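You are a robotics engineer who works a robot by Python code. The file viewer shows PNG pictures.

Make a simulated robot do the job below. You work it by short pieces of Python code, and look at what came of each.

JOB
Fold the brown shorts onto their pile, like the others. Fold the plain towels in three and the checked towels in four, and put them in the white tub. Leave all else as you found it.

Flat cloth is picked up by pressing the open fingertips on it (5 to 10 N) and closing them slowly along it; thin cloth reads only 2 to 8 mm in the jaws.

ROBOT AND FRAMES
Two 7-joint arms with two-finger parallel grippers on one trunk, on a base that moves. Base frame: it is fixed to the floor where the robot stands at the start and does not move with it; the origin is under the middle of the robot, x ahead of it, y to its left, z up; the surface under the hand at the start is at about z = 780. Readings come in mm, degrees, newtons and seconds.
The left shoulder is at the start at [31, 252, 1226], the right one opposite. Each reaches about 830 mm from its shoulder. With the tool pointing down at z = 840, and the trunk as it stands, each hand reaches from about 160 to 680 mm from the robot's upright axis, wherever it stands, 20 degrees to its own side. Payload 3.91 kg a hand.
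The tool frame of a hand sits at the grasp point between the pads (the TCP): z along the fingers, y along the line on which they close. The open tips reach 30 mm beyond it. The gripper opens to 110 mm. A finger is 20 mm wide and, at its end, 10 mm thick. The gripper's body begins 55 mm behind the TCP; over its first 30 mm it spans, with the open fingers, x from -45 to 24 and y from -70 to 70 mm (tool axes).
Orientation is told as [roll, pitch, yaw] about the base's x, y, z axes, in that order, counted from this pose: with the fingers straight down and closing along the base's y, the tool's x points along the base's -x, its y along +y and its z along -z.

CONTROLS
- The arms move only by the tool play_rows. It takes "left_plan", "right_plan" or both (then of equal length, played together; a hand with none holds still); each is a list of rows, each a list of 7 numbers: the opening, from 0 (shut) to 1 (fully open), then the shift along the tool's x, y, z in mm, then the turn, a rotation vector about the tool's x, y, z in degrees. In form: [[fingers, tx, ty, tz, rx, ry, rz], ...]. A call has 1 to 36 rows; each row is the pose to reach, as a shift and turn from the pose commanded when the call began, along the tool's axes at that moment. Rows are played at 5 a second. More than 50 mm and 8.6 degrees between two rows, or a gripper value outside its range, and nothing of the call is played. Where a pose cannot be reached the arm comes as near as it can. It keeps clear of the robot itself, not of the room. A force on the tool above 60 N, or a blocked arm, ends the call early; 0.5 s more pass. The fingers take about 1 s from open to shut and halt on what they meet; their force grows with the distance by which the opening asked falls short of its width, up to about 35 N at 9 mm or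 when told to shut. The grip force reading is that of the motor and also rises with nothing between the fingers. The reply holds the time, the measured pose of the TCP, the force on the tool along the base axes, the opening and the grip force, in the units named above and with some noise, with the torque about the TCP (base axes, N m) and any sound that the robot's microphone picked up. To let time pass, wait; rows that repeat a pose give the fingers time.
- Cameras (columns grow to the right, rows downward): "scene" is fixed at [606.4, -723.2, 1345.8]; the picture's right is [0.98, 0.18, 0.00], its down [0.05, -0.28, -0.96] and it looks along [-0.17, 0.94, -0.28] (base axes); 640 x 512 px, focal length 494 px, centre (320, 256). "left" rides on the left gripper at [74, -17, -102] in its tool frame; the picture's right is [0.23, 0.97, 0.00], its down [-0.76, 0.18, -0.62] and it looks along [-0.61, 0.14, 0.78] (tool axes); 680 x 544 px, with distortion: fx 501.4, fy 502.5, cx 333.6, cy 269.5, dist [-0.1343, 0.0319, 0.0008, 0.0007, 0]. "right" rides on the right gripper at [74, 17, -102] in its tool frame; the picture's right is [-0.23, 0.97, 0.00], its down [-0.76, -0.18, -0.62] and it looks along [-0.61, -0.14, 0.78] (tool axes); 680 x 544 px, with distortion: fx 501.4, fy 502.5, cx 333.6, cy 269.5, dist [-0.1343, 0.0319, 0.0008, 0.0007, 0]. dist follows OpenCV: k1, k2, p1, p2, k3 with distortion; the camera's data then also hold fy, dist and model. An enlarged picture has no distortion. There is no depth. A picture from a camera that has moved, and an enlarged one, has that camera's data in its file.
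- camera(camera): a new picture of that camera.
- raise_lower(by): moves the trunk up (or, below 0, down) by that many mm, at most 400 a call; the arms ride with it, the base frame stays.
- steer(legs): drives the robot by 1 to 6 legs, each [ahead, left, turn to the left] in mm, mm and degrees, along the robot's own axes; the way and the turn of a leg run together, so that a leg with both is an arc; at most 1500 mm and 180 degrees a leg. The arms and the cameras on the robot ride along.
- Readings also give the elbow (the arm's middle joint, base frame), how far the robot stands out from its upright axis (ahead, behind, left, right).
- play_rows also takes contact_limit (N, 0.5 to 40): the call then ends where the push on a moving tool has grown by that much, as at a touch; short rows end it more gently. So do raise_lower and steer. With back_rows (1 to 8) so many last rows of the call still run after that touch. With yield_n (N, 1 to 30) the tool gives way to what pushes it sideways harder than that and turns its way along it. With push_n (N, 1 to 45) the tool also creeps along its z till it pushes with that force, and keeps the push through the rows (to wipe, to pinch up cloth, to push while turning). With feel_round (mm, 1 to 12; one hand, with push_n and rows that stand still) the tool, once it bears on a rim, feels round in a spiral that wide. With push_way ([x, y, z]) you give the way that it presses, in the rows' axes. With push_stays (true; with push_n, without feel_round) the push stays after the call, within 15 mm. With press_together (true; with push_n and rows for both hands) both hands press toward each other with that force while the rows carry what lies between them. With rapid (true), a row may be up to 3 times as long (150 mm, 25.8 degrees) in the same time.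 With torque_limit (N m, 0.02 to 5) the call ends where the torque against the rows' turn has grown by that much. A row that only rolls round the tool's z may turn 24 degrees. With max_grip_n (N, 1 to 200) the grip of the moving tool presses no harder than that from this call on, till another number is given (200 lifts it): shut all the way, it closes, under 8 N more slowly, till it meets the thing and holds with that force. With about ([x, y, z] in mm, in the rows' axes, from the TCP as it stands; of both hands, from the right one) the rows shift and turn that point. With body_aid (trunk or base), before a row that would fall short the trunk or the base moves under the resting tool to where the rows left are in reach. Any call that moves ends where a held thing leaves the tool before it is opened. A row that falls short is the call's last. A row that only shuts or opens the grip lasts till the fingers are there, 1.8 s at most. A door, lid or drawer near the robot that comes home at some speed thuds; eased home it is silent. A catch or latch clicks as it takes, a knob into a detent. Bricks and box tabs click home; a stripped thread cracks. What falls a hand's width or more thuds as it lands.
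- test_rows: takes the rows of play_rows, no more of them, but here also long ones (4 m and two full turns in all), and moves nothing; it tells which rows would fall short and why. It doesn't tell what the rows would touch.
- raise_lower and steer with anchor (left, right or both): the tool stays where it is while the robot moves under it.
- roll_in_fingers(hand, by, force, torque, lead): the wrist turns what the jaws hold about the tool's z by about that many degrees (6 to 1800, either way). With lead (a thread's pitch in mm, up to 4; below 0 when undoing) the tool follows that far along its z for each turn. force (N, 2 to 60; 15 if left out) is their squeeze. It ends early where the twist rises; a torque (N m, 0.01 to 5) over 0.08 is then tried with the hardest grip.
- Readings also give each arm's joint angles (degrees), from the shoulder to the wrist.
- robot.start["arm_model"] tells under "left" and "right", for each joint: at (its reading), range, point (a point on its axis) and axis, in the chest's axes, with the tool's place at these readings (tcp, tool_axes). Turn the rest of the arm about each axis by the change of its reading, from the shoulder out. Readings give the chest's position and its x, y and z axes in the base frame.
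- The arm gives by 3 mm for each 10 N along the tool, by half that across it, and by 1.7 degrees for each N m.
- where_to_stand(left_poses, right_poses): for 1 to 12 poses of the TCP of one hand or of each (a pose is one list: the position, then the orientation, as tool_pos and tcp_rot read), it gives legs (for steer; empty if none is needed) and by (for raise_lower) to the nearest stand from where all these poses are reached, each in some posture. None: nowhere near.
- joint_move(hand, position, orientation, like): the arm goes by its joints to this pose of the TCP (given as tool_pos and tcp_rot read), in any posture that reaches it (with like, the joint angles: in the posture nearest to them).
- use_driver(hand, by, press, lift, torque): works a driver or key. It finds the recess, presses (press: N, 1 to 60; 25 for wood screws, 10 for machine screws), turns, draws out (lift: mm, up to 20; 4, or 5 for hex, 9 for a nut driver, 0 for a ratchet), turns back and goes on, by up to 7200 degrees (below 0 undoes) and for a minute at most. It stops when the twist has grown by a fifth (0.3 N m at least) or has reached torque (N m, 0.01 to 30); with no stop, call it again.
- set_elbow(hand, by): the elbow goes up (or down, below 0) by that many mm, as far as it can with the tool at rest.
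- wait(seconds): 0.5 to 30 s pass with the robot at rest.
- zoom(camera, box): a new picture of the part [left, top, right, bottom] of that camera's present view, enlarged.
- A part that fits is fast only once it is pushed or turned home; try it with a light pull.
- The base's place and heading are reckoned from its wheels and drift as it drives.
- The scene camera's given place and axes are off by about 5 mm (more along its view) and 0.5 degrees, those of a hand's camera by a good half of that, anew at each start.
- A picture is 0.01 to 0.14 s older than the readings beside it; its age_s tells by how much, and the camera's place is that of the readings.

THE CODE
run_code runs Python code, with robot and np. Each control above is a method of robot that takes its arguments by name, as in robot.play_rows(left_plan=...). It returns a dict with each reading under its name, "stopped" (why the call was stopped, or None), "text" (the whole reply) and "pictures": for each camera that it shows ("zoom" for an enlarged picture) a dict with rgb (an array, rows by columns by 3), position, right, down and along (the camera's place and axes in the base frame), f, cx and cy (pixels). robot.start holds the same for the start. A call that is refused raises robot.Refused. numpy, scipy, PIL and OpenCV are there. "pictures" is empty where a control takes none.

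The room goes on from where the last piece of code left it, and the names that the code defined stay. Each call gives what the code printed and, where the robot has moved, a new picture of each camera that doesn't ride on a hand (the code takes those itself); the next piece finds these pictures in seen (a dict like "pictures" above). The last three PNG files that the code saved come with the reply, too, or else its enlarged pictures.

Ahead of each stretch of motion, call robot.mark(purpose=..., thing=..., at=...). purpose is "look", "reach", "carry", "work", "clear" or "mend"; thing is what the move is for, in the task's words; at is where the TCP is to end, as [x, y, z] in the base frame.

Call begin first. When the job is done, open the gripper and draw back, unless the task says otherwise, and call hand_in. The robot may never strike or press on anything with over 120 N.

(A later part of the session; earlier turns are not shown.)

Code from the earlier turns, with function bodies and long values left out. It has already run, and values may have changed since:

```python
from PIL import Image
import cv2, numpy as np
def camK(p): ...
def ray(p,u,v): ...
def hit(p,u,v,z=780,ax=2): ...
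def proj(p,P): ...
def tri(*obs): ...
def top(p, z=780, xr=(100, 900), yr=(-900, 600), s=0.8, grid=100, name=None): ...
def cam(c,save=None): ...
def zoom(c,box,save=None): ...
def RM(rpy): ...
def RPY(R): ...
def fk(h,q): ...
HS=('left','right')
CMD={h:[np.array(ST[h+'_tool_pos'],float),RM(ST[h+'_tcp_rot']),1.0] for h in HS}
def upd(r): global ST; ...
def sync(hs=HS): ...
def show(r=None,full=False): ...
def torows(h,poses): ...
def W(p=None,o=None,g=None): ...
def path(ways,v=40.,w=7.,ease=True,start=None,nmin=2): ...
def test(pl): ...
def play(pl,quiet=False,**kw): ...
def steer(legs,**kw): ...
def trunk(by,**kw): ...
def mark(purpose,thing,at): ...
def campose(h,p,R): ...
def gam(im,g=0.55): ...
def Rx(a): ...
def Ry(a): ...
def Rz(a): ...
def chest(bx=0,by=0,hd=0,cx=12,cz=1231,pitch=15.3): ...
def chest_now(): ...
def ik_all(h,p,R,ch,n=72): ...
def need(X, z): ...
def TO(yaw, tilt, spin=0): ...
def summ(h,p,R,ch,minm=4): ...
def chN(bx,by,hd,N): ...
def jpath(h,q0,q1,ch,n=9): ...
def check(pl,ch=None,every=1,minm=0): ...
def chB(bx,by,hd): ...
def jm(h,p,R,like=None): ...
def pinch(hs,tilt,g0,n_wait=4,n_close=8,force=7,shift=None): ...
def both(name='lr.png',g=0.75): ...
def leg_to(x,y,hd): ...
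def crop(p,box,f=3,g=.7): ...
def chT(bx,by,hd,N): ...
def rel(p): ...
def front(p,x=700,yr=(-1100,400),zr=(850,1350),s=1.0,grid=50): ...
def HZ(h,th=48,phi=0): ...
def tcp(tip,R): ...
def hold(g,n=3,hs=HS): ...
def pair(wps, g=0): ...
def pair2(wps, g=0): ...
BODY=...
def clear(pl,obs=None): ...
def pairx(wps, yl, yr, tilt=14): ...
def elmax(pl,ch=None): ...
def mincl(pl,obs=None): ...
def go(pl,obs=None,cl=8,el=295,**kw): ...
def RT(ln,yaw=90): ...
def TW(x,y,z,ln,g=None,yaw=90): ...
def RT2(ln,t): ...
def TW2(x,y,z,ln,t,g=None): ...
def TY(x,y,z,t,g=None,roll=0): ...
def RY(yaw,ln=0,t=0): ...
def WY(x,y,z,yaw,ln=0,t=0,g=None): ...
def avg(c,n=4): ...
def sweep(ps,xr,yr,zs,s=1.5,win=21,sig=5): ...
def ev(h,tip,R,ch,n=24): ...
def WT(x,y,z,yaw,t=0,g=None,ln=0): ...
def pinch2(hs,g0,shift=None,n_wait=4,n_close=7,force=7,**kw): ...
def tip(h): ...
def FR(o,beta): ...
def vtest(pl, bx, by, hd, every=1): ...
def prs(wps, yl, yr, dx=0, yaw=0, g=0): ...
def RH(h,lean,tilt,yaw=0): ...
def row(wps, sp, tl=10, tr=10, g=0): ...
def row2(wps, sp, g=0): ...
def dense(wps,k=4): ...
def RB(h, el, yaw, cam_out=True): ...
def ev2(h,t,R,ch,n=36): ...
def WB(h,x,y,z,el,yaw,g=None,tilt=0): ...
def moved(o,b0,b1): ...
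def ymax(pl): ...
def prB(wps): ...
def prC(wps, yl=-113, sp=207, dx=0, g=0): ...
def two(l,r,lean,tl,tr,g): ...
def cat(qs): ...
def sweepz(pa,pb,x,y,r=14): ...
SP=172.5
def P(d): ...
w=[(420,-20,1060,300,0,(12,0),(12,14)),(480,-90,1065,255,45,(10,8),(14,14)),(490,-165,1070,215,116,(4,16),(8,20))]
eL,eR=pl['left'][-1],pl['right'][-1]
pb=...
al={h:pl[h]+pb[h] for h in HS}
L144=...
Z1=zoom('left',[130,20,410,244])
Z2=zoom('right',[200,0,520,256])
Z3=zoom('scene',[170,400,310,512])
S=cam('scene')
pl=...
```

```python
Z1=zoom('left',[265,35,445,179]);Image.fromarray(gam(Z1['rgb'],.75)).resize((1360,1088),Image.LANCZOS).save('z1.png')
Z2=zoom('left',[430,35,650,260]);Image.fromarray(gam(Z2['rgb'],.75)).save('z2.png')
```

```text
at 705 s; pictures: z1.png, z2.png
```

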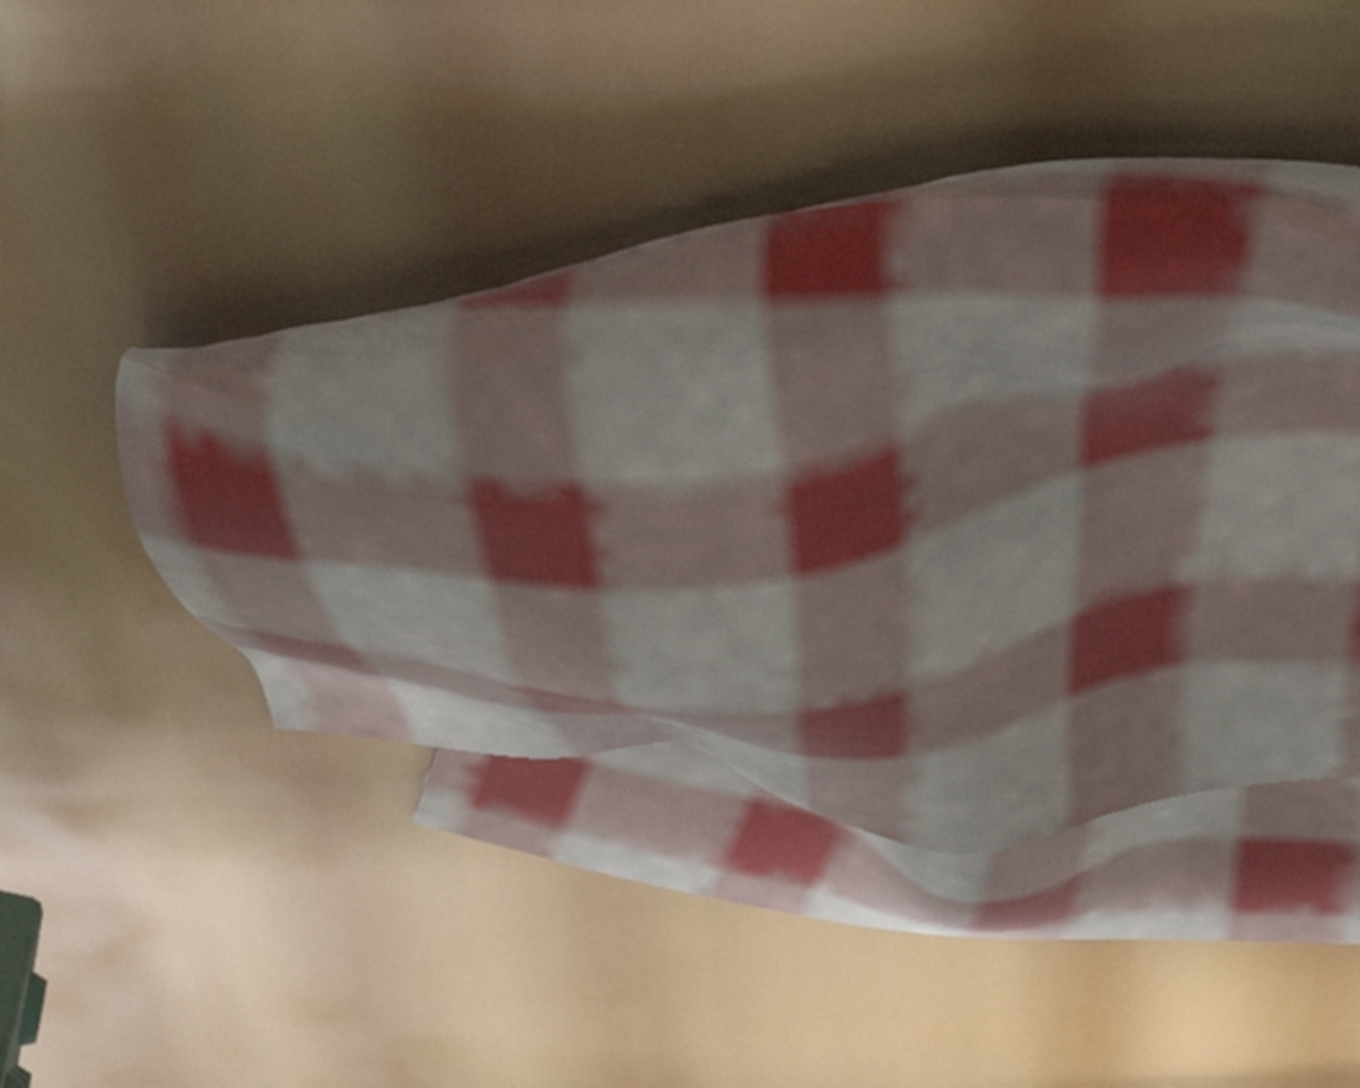

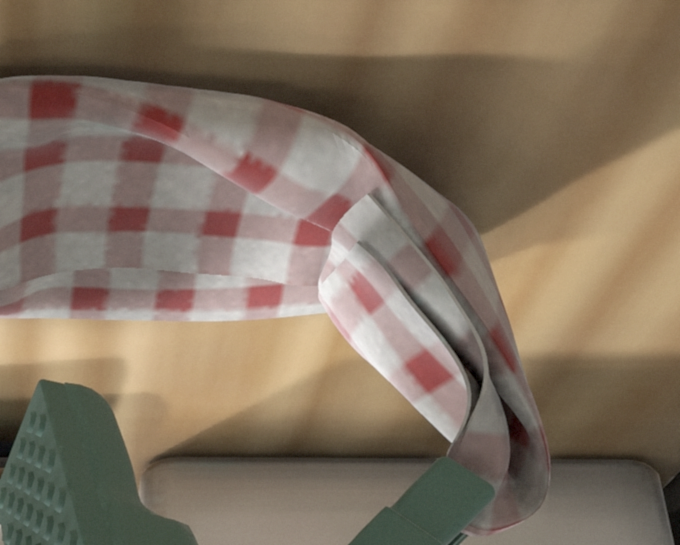

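```python
mark('mend','red checked towel',[430,-250,812])
pa=path({'right':[WT(668,-282,868,4,45,0),WT(670,-282,862,4,45,0.3),WT(660,-290,915,10,42,0.3),WT(590,-385,965,60,22,0.3)],
         'left':[WT(495,-55,1000,-118,26,0.4),WT(485,-80,985,-126,22,0.38),WT(462,-150,940,-148,14,0.34),WT(430,-245,862,-178,5,0.3)]},v=28)
check(pa,every=3);clear(pa)
print('hand gap',min(np.linalg.norm((a[0]+BODY@a[1].T)[:,None]-(b[0]+BODY@b[1].T)[None],axis=2).min() for a,b in zip(pa['left'],pa['right'])))
if go(pa):
    L146,R146=both(g=0.8)
    Image.fromarray(np.hstack([gam(top(p,z=783,xr=(350,560),yr=(-360,-150),s=3,grid=20),.8) for p in(L146,R146)])).save('t.png')
```

```text
right outermost elbow y / joint margin: -540/33 -534/32 -557/36 -587/41 -621/47 -642/45 -643/44
left outermost elbow y / joint margin: 188/31 160/32 120/34 88/33 60/37 42/35 40/34
right clearance {'tub': (87, 3), 'pile': (92, 2), 'bodyz': (876, 2)}
left clearance {'tub': (168, 16), 'pile': (147, 16), 'bodyz': (945, 16)}
hand gap 39.78595885293325
TEST 17 rows: every row is in reach
elbow max y 188 clearance 87
stopped: None
L [433.4, -244.9, 893.0] [-0.1, -5.0, -178.1] F [1.8, -1.4, -0.8] w 34.0 g 0.2 q [113, 13, -90, 86, 90, -90, -106] el [330, 39, 1094]
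R [585.9, -395.6, 991.9] [0.1, -22.2, 59.8] F [0.9, -0.2, -0.2] w 33.0 g 0.0 q [123, 28, -90, 71, 100, -72, -18] el [304, -643, 1147]
t 709.3 base [-69.0, -259.4, -0.2] chest [-18.3, -259.3, 1130.7] pitch 28.1 out [700.0, 300.0, 360.0, 450.0] trunk [-384.0, 130.0]
at 709 s; pictures: scene, lr.png, t.png
```

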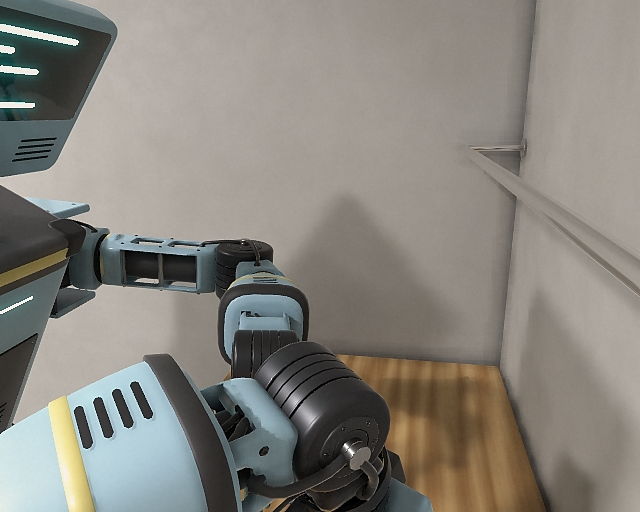

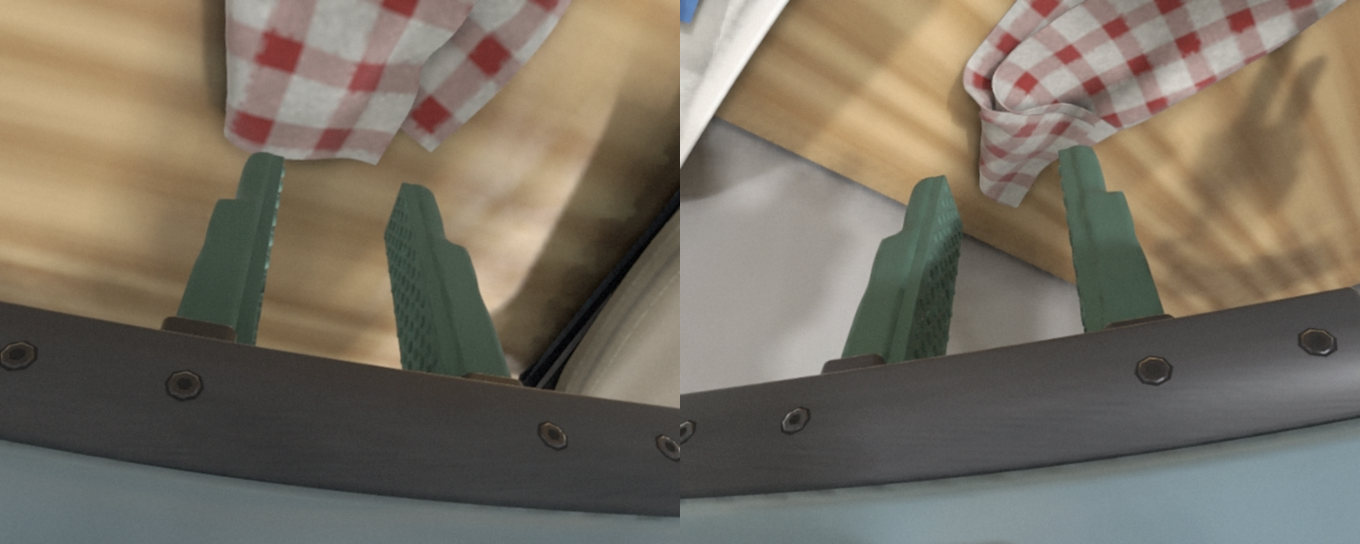

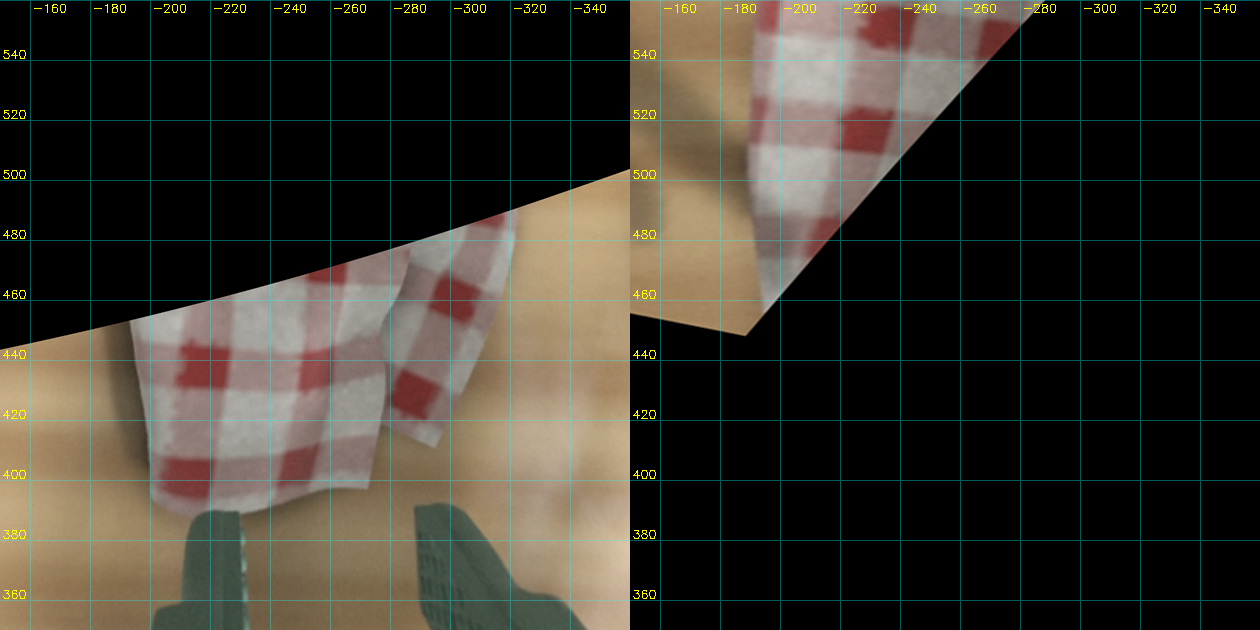

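```python
pl=path({'left':[WT(416,-246.5,793,-180,4,0.3)]},v=25)
if go(pl,quiet=True):
    pinch2(['left'],0.3,n_wait=4,n_close=8,force=7)
    print(tip('left'))
    pl=path({'left':[WT(418,-240,825,-180,4,0),WT(432,-195,868,-182,4,0),WT(452,-130,850,-186,4,0),WT(465,-92,812,-189,4,0)]},v=18)
    if go(pl):
        L147,R147=both(g=0.8)
        Image.fromarray(np.hstack([gam(top(p,z=783,xr=(350,620),yr=(-360,-20),s=2,grid=50),.8) for p in(L147,R147)])).save('t.png')
```

```text
TEST 3 rows: every row is in reach
elbow max y 41 clearance 94
stopped: None
L [419.0, -247.6, 809.5] [0.2, -3.9, 180.0] F [0.6, -1.0, 7.1] w 2.0 g 7.3 q [107, 13, -96, 86, 83, -82, -106] el [324, 37, 1051]
R [585.0, -395.4, 992.5] [0.0, -22.2, 59.8] F [0.9, -0.3, 0.2] w 33.0 g 0.1 q [123, 28, -90, 71, 100, -73, -18] el [305, -644, 1146]
t 718.3 base [-69.0, -259.4, -0.2] chest [-18.7, -259.1, 1128.7] pitch 28.2 out [700.0, 300.0, 360.0, 450.0] trunk [-384.0, 130.0]
[ 416.9 -247.6  779.6]
TEST 16 rows: every row is in reach
elbow max y 147 clearance 88
!! off left 4.5 0.5
stopped: None
L [466.4, -90.4, 837.9] [0.2, -4.1, 171.4] F [1.9, -1.6, -0.6] w 1.7 g 6.2 q [109, 33, -93, 90, 86, -85, -131] el [292, 149, 1073]
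R [585.4, -395.3, 992.2] [0.0, -22.2, 59.8] F [1.2, -0.6, -0.2] w 33.0 g 0.1 q [123, 28, -90, 71, 100, -72, -18] el [304, -644, 1146]
t 722.0 base [-69.0, -259.4, -0.2] chest [-17.9, -259.2, 1129.6] pitch 28.2 out [700.0, 300.0, 480.0, 450.0] trunk [-384.0, 130.0]
at 722 s; pictures: scene, lr.png, t.png
```

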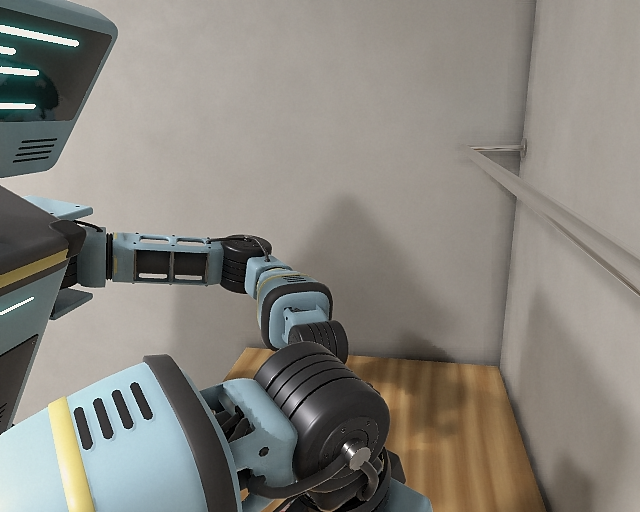

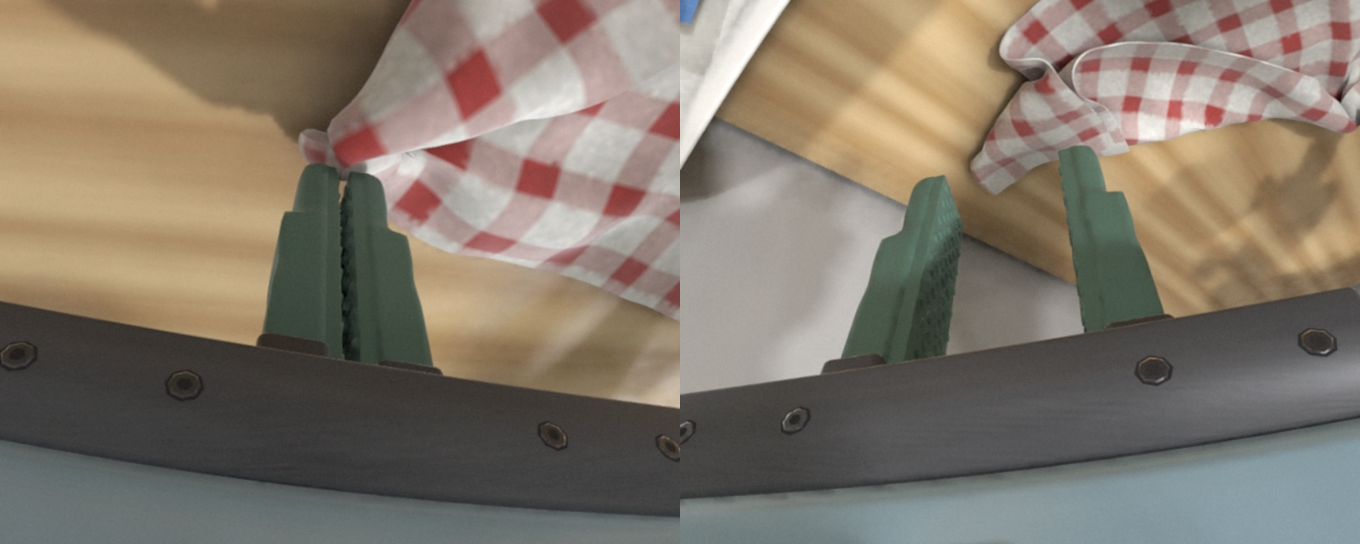

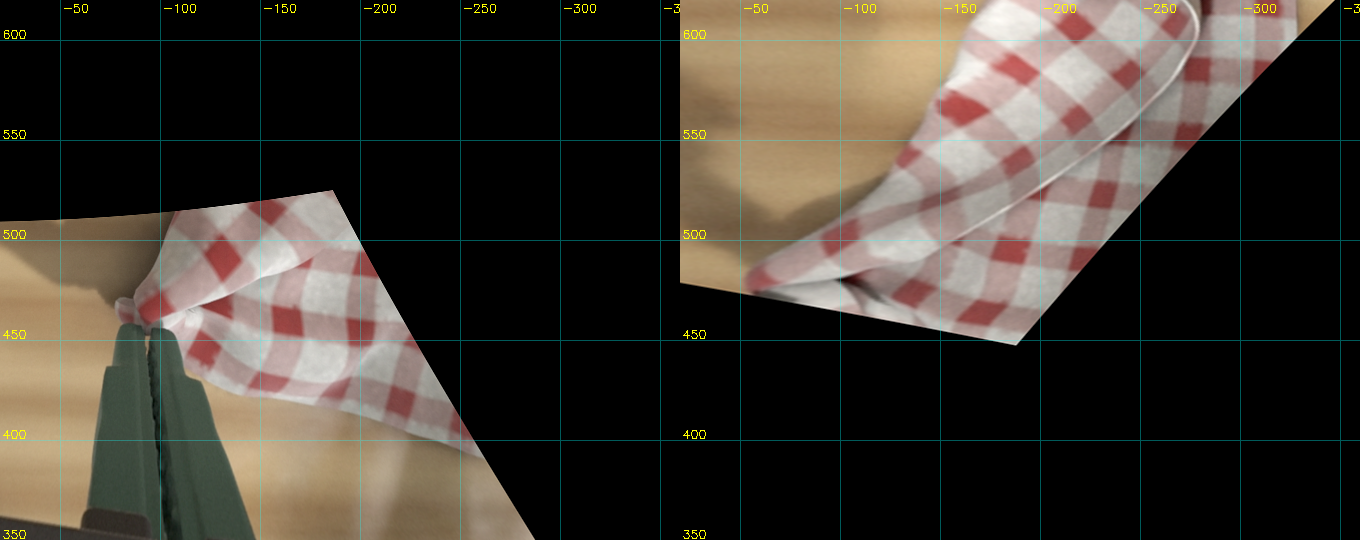

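```python
print(CMD['left'][2])
mark('mend','red checked towel',[400,-262,812])
pl=path({'right':[WT(470,-335,925,25,14,0.3),WT(385,-275,858,-8,8,0.3)],'left':[WT(465,-92,812,-189,4,0),WT(465,-92,812,-189,4,0)]},v=34)
pl['left']=[(p,R,0) for p,R,g in pl['left']]
check(pl,every=3)
if go(pl):
    L148,R148=both(g=0.8)
    Image.fromarray(np.hstack([gam(top(p,z=783,xr=(340,620),yr=(-360,-40),s=2,grid=20),.8) for p in(L148,R148)])).save('t.png')
```

```text
0.0
right outermost elbow y / joint margin: -648/44 -657/40 -635/39 -596/37 -578/37
left outermost elbow y / joint margin: 148/39 147/38 147/38 147/38 147/38
TEST 12 rows: every row is in reach
elbow max y 148 clearance 88
stopped: None
L [467.1, -92.9, 842.6] [-0.1, -3.9, 170.5] F [1.4, -1.3, -0.8] w 1.7 g 6.1 q [110, 33, -93, 90, 86, -85, -132] el [293, 147, 1075]
R [381.8, -275.3, 886.4] [0.1, -8.2, -8.1] F [1.3, -0.9, 0.2] w 33.0 g 0.1 q [124, 15, -104, 106, 83, -78, 100] el [327, -571, 1144]
t 724.6 base [-69.0, -259.4, -0.2] chest [-17.9, -259.0, 1129.3] pitch 28.2 out [640.0, 300.0, 470.0, 370.0] trunk [-384.0, 130.0]
at 725 s; pictures: scene, lr.png, t.png
```

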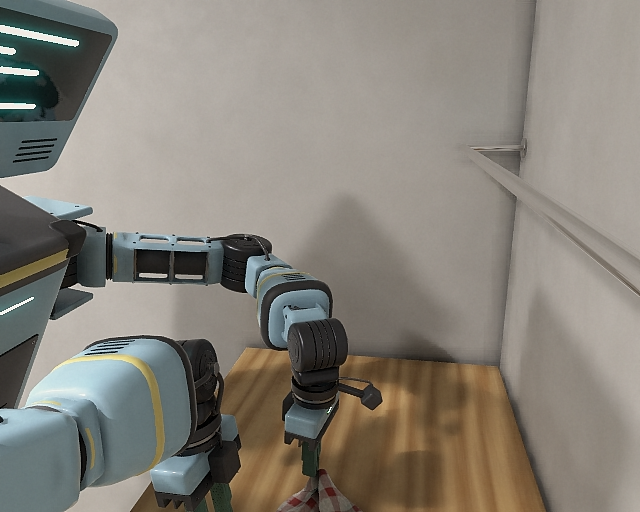

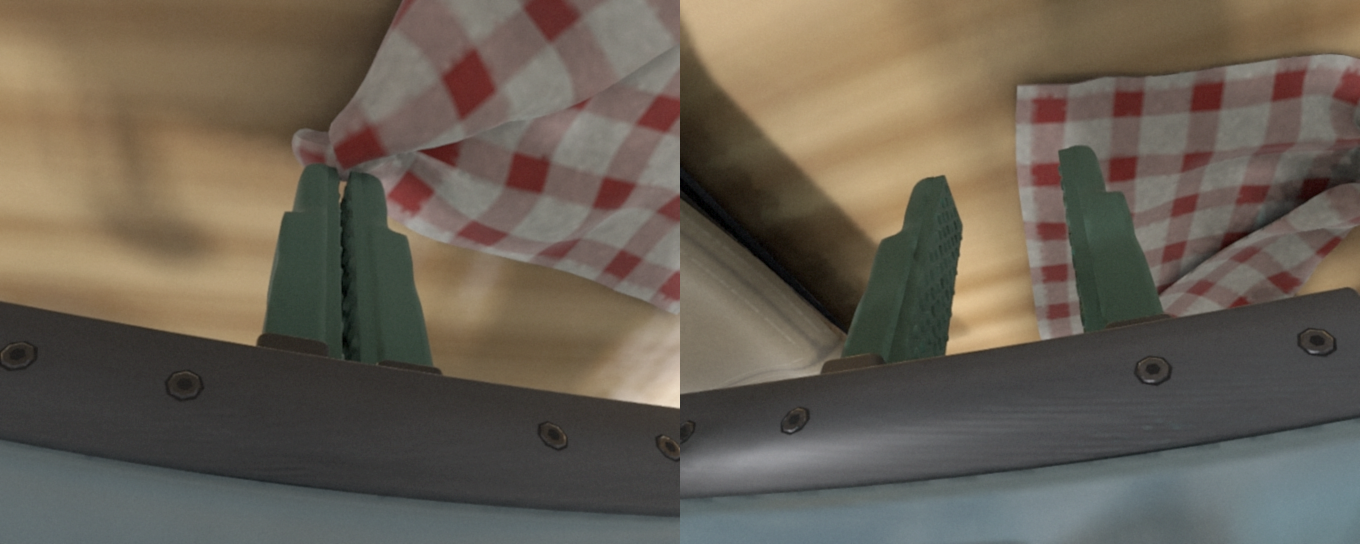

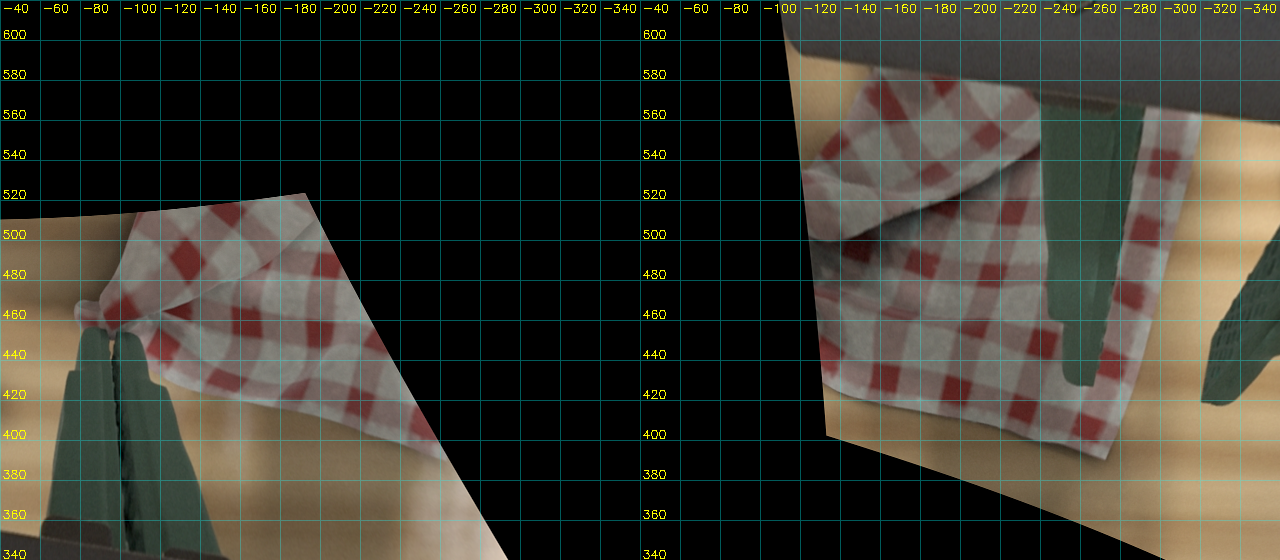

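```python
Z1=zoom('left',[270,100,450,244]);Z2=zoom('scene',[270,440,360,512]);Image.fromarray(np.hstack([gam(Z1['rgb'],.7)[:512],gam(Z2['rgb'],.7)])).save('z1.png')
```

```text
at 725 s; pictures: z1.png
```

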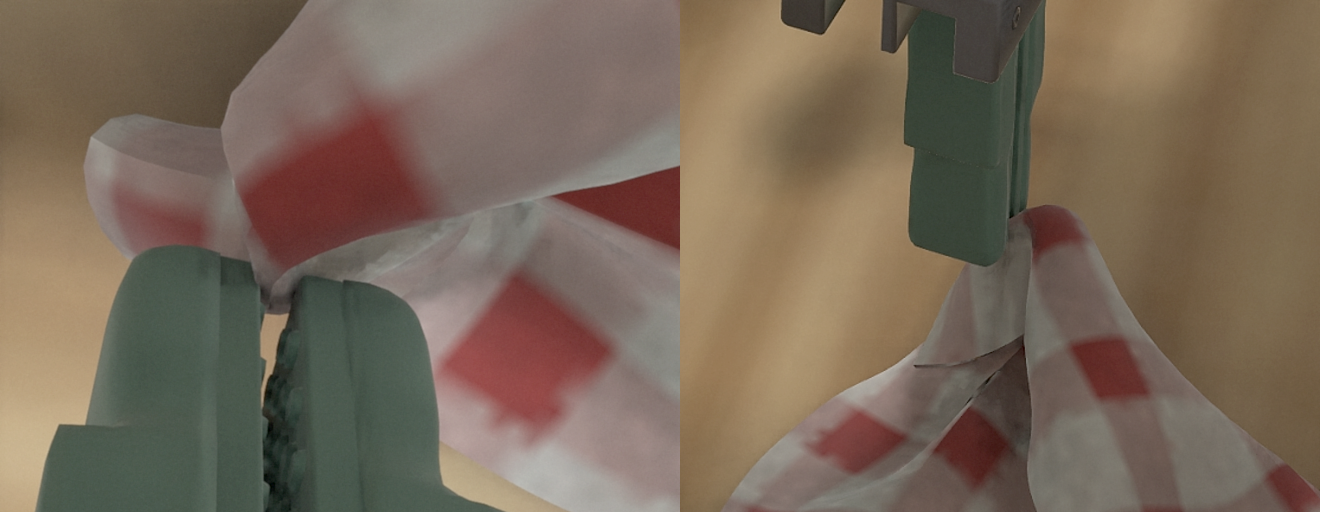

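```python
ch=chest_now()
for yaw in(-180,-150,-120,-90):
    print(yaw,[(t,ln,*[int(v) for v in ev2('left',np.array([365,-120,1175.]),Ry(np.radians(-ln))@TO(yaw,t),ch)[:2]]) for t,ln in[(0,0),(0,20),(0,35),(15,20),(15,40),(25,45)]])
pl=path({'right':[WT(410,-262,835,45,11,0.3),WT(424.3,-254,792,78,12,0.3)]},v=25)
check(pl,every=2)
a=CMD['left'][0]+BODY@CMD['left'][1].T
print('hand gap',min(np.linalg.norm(a[:,None]-(b[0]+BODY@b[1].T)[None],axis=2).min() for b in pl['right']))
if go(pl,quiet=True):
    pinch2(['right'],0.3,shift={'right':[5,-1,0]},n_wait=4,n_close=8,force=7)
    print(tip('right'))
    L149,R149=both(g=0.8)
```

```text
-180 [(0, 0, 10, 144), (0, 20, 11, 169), (0, 35, 11, 182), (15, 20, 12, 151), (15, 40, 11, 174), (25, 45, 11, 169)]
-150 [(0, 0, 10, 144), (0, 20, 11, 169), (0, 35, 11, 182), (15, 20, 15, 174), (15, 40, 16, 199), (25, 45, 20, 209)]
-120 [(0, 0, 10, 144), (0, 20, 11, 169), (0, 35, 11, 182), (15, 20, 17, 198), (15, 40, 19, 220), (25, 45, 18, 243)]
-90 [(0, 0, 10, 144), (0, 20, 11, 169), (0, 35, 11, 182), (15, 20, 22, 213), (15, 40, 12, 233), (25, 45, 8, 263)]
right outermost elbow y / joint margin: -579/37 -583/37 -587/38 -591/39 -593/41 -594/41 -591/42 -588/41 -588/41
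hand gap 42.22546176436845
TEST 15 rows: every row is in reach
elbow max y -999 clearance 60
stopped: None
L [466.9, -93.0, 842.9] [-0.1, -3.9, 170.5] F [1.7, -1.0, -0.8] w 1.7 g 6.5 q [110, 33, -93, 90, 86, -85, -132] el [293, 147, 1075]
R [428.7, -260.2, 812.7] [0.0, -12.2, 78.2] F [-0.3, -0.2, 8.4] w 2.0 g 35.1 q [114, 16, -106, 92, 86, -61, -2] el [325, -579, 1089]
t 732.8 base [-69.0, -259.4, -0.2] chest [-18.4, -259.2, 1129.5] pitch 28.2 out [640.0, 300.0, 470.0, 380.0] trunk [-384.0, 130.0]
[ 430.  -254.1  783.4]
at 733 s; pictures: scene, lr.png
```

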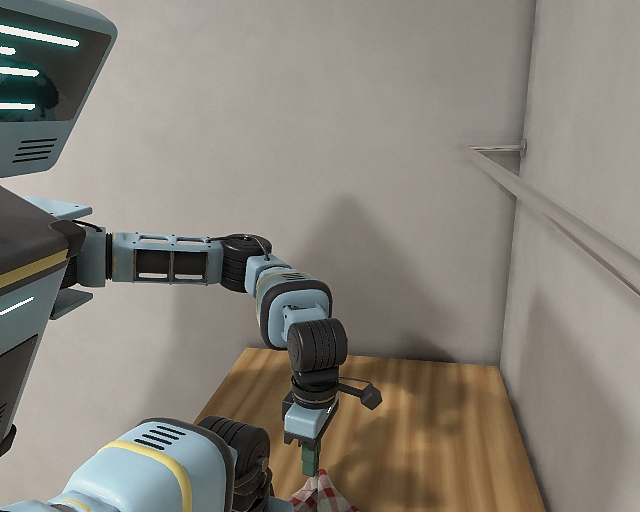

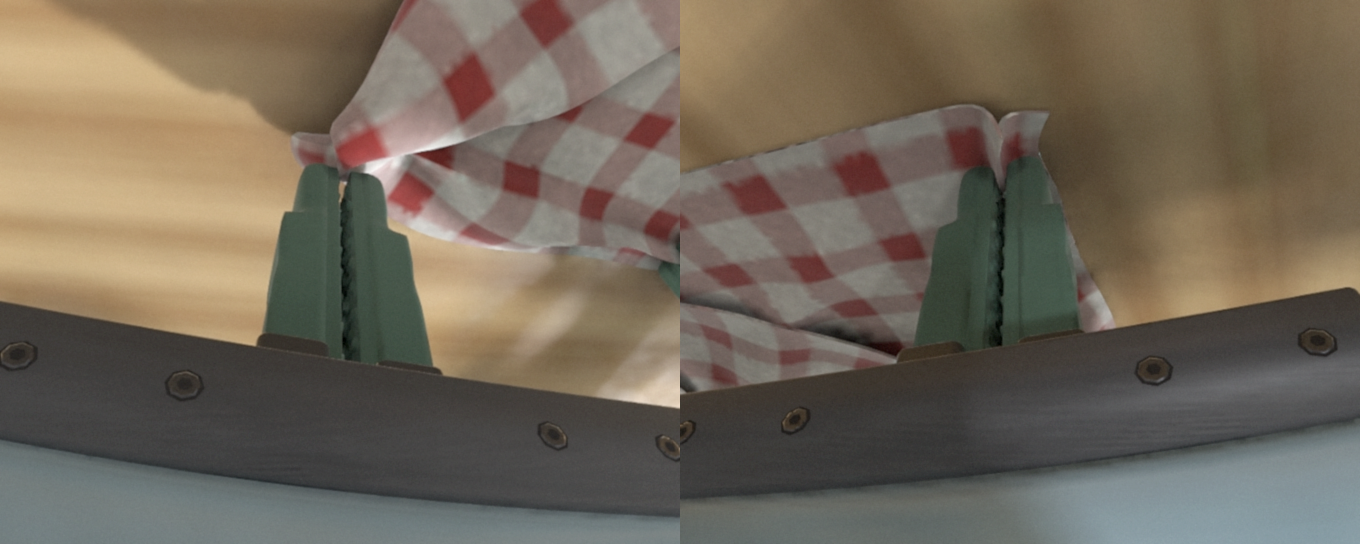

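```python
mark('mend','red checked towel',[350,-300,1205])
pl=path({'left':[WT(462,-95,850,-186,4,0),WT(450,-108,1000,-178,8,0,-10),WT(400,-120,1130,-170,10,0,-18),WT(368,-125,1195,-165,12,0,-22)],
         'right':[WT(432,-262,838,79,12,0),WT(432,-280,990,84,15,0,-18),WT(395,-295,1120,88,20,0,-32),WT(368,-302,1185,90,22,0,-38)]},v=22)
check(pl,every=3)
print('hand gap',min(np.linalg.norm((a[0]+BODY@a[1].T)[:,None]-(b[0]+BODY@b[1].T)[None],axis=2).min() for a,b in zip(pl['left'],pl['right'])))
if go(pl):
    L150,R150=both(g=0.8)
    Sg=zoom('scene',[60,200,450,512]);Image.fromarray(gam(Sg['rgb'],.75)).resize((1280,1024),Image.LANCZOS).save('z1.png')
```

```text
left outermost elbow y / joint margin: 147/38 151/35 154/32 156/28 157/25 159/20 159/14 158/10 158/10
right outermost elbow y / joint margin: -587/41 -598/42 -616/41 -635/33 -651/28 -668/23 -681/21 -689/20 -689/20
hand gap 70.39768606732301
TEST 22 rows: every row is in reach
elbow max y 159 clearance 59
!! off right 4.0 0.1
stopped: None
L [361.7, -124.7, 1225.4] [5.2, 9.1, -165.9] F [1.5, -2.0, -1.4] w 1.7 g 6.2 q [149, 33, -76, 101, 114, -108, -91] el [248, 151, 1278]
R [351.0, -314.5, 1203.1] [-40.2, -17.2, 104.1] F [1.1, -0.1, -0.3] w 2.0 g 35.8 q [153, 37, -82, 124, 92, -75, -3] el [229, -689, 1285]
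t 737.6 base [-69.0, -259.4, -0.2] chest [-17.9, -259.3, 1129.5] pitch 28.2 out [500.0, 300.0, 480.0, 490.0] trunk [-384.0, 130.0]
at 739 s; pictures: scene, lr.png, z1.png
```

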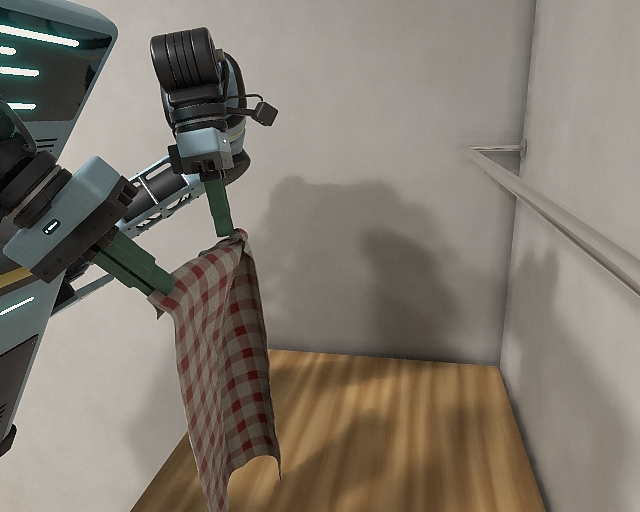

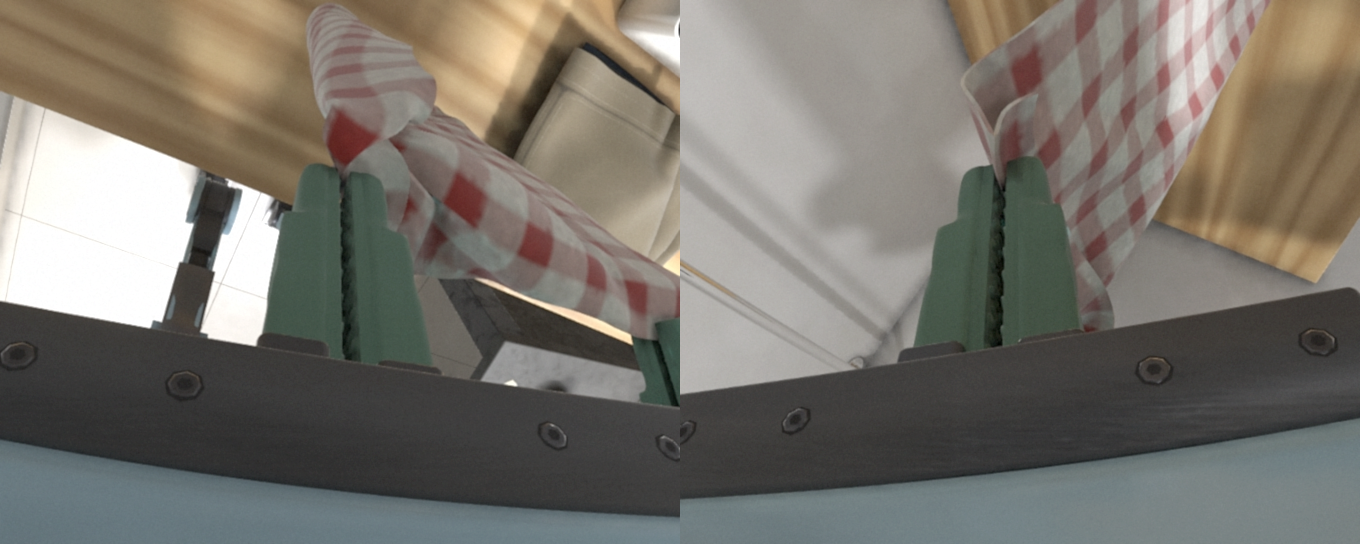

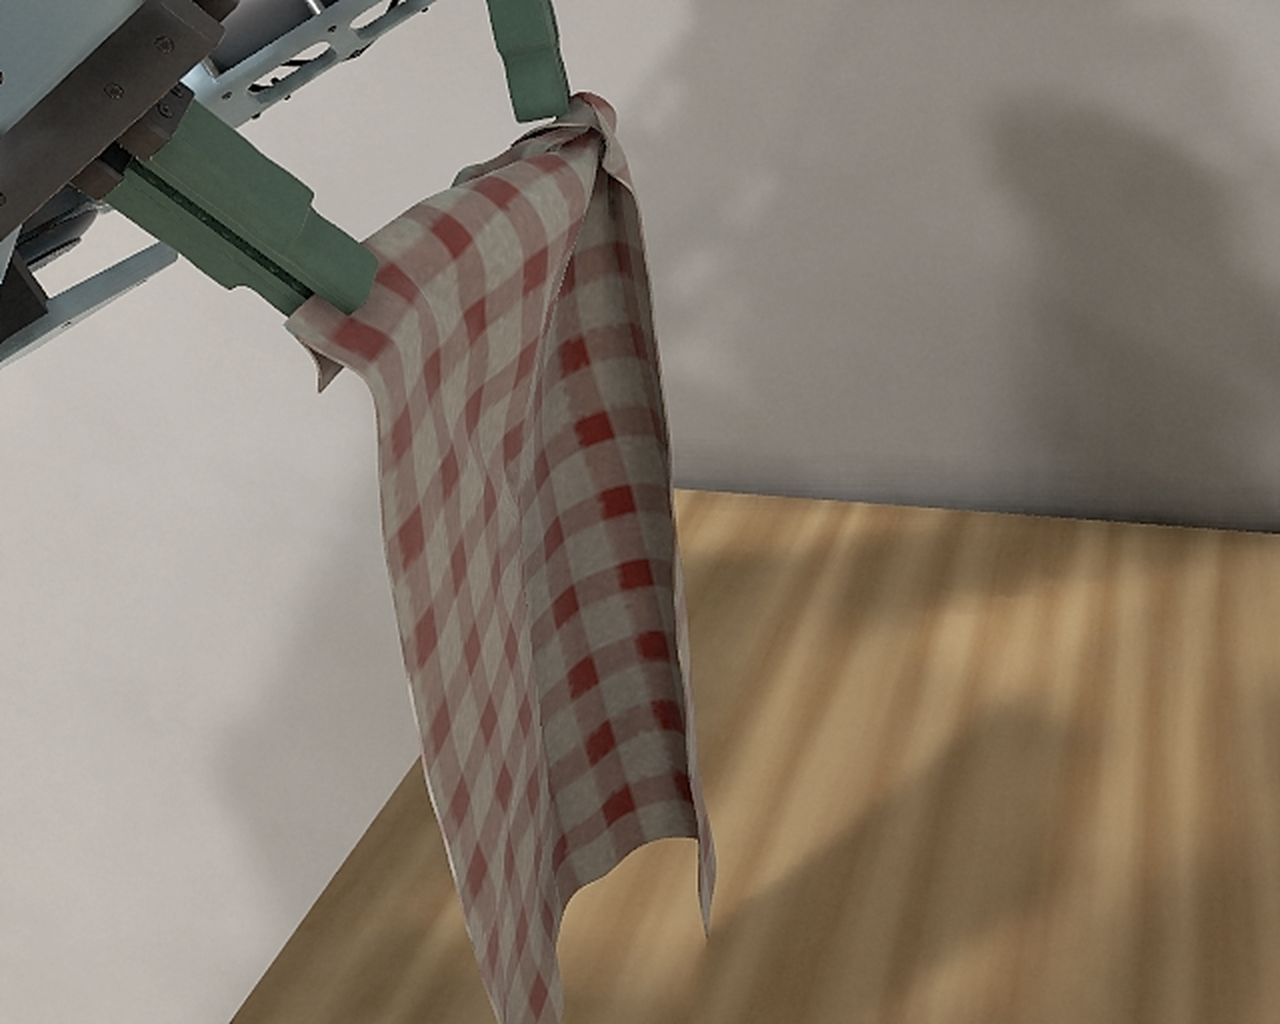

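```python
pl=path({'left':[WT(372,-120,1195,-105,10,0,-18),WT(376,-114,1195,-40,6,0,-12)]},v=22,w=7)
check(pl,every=3)
a=CMD['right'][0]+BODY@CMD['right'][1].T
print('hand gap',min(np.linalg.norm(a[:,None]-(b[0]+BODY@b[1].T)[None],axis=2).min() for b in pl['left']))
if go(pl):
    L151,R151=both(g=0.8)
    Sg=zoom('scene',[60,200,450,512]);Image.fromarray(gam(Sg['rgb'],.75)).resize((1280,1024),Image.LANCZOS).save('z1.png')
```

```text
left outermost elbow y / joint margin: 160/10 173/16 184/14 185/14 182/15 179/16 175/14 174/14
hand gap 94.17490934025633
TEST 20 rows: every row is in reach
elbow max y 186 clearance 452
stopped: None
L [366.9, -113.4, 1223.8] [8.2, -14.8, -41.8] F [0.6, -1.0, -0.4] w 2.0 g 6.4 q [159, 38, -88, 106, 114, -97, 31] el [214, 173, 1304]
R [351.3, -314.4, 1203.1] [-40.2, -17.2, 104.0] F [0.9, 0.2, -0.2] w 2.0 g 34.7 q [153, 37, -82, 124, 92, -75, -3] el [229, -689, 1285]
t 745.1 base [-69.0, -259.4, -0.2] chest [-17.9, -259.3, 1129.8] pitch 28.2 out [470.0, 300.0, 500.0, 490.0] trunk [-384.0, 130.0]
at 745 s; pictures: scene, lr.png, z1.png
```

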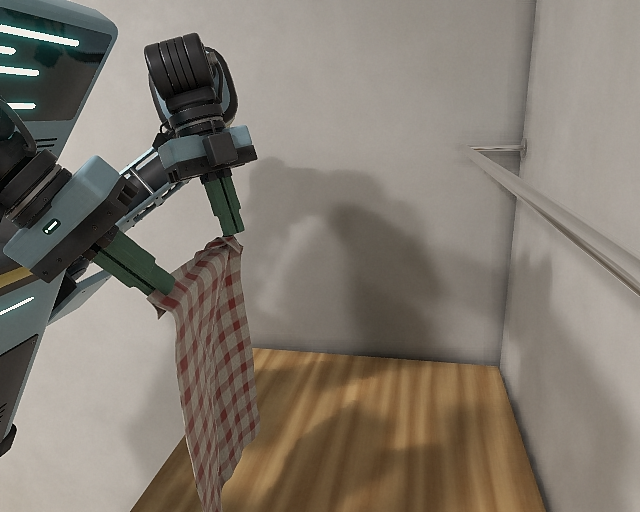

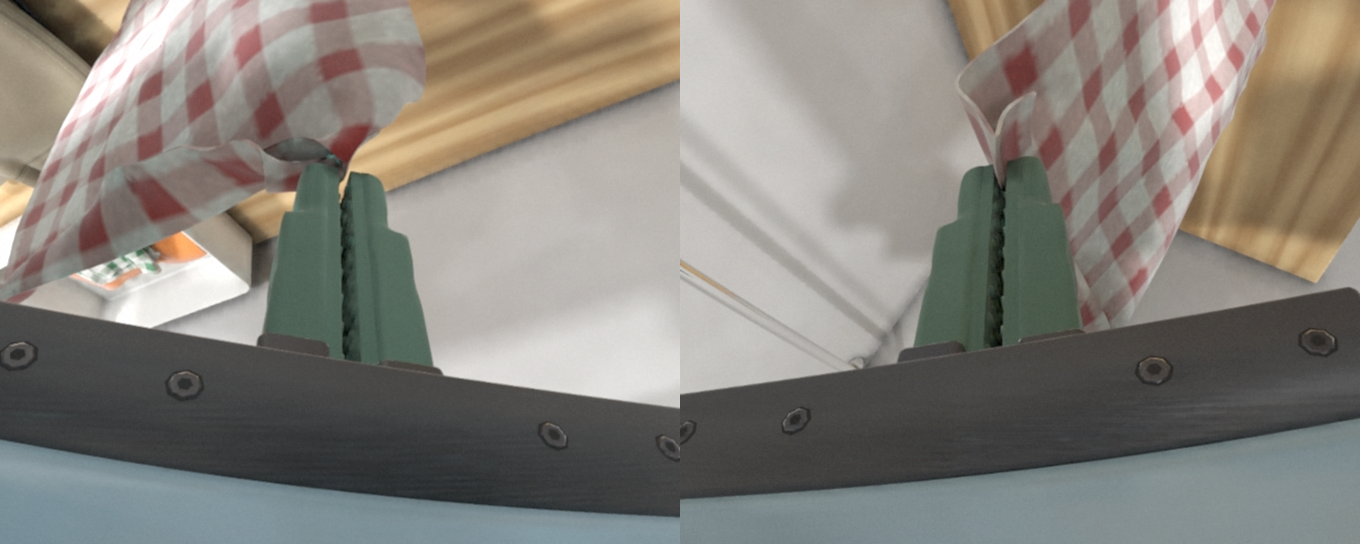

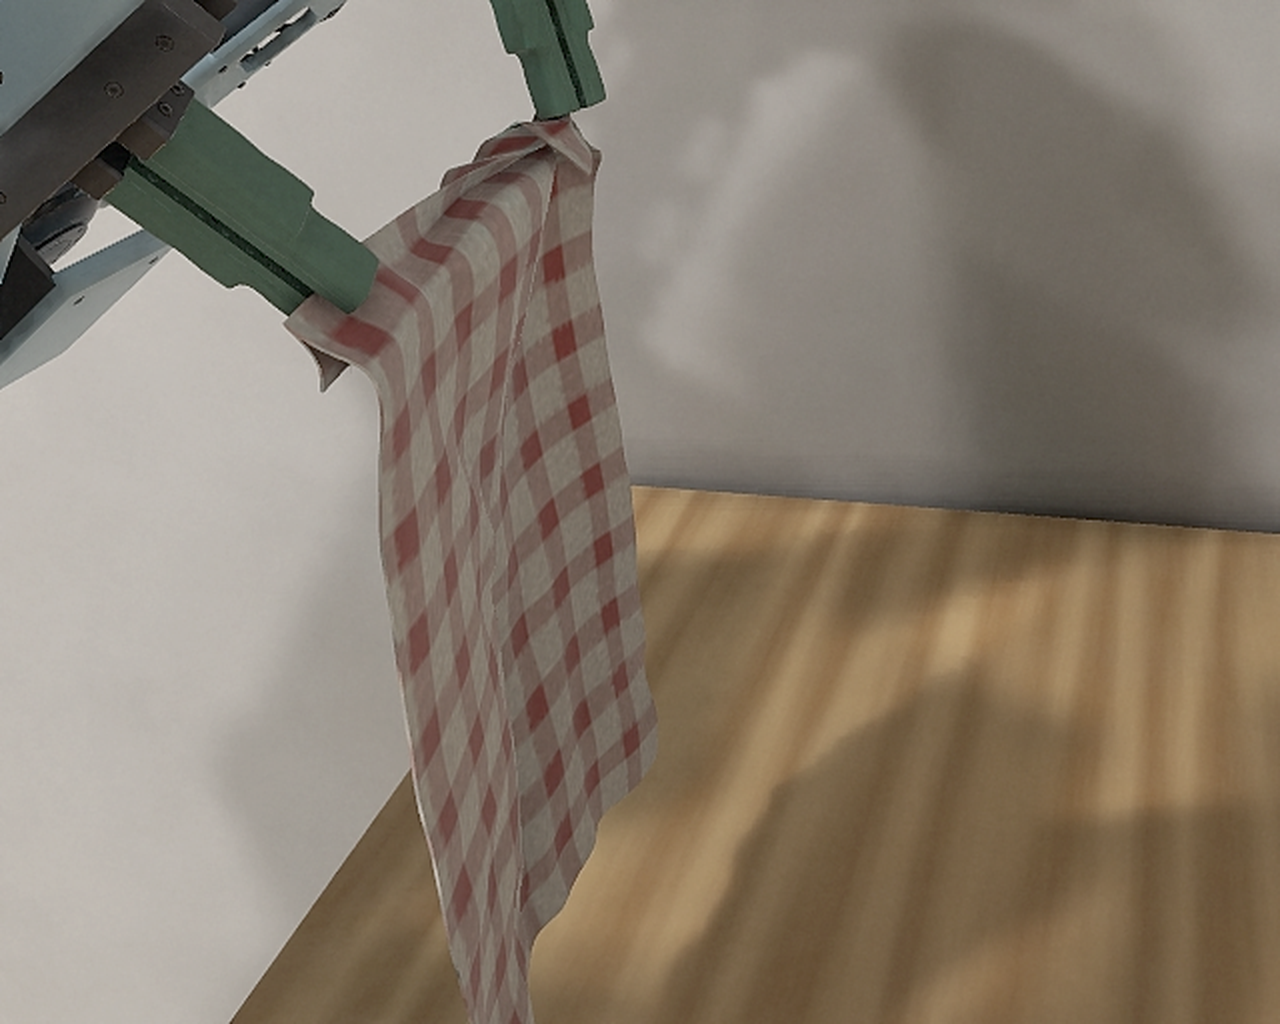

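```python
print(tip('left'),tip('right'))
for y in(-60,-80,-100): print(y,hit(Sg,657/2,722/2,y,1).round(),hit(Sg,598/2,160/2,y,1).round())
for x in(375,385,395): print(x,[hit(Sg,u/2,v/2,x,0).round().tolist() for u,v in[(657,722),(640,780),(600,825),(565,905),(532,950)]])
print('grip',hit(Sg,552/2,120/2,-110,1).round())
print([round(hit(Sg,u/2,v/2,-112,1)[2]) for u,v in[(555,265),(565,338),(580,410),(592,478),(603,548),(611,615),(621,680),(631,740)]])
Z1=zoom('left',[200,20,460,228]);Z2=zoom('scene',[190,215,270,279]);Image.fromarray(np.hstack([gam(Z1['rgb'],.7)[:512],gam(Z2['rgb'],.6)])).save('z1.png')
```

```text
[ 376. -114. 1195.] [ 368.1 -303.2 1181.2]
-60 [385. -60. 863.] [ 368.  -60. 1151.]
-80 [391. -80. 877.] [ 375.  -80. 1156.]
-100 [ 398. -100.  892.] [ 382. -100. 1162.]
375 [[375.0, -31.0, 842.0], [375.0, -61.0, 829.0], [375.0, -119.0, 847.0], [375.0, -167.0, 842.0], [375.0, -204.0, 851.0]]
385 [[385.0, -61.0, 864.0], [385.0, -90.0, 851.0], [385.0, -146.0, 869.0], [385.0, -191.0, 864.0], [385.0, -227.0, 873.0]]
395 [[395.0, -91.0, 885.0], [395.0, -118.0, 874.0], [395.0, -172.0, 890.0], [395.0, -215.0, 886.0], [395.0, -249.0, 894.0]]
grip [ 367. -110. 1181.]
[1119, 1086, 1053, 1021, 987, 954, 921, 890]
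at 745 s; pictures: z1.png
```

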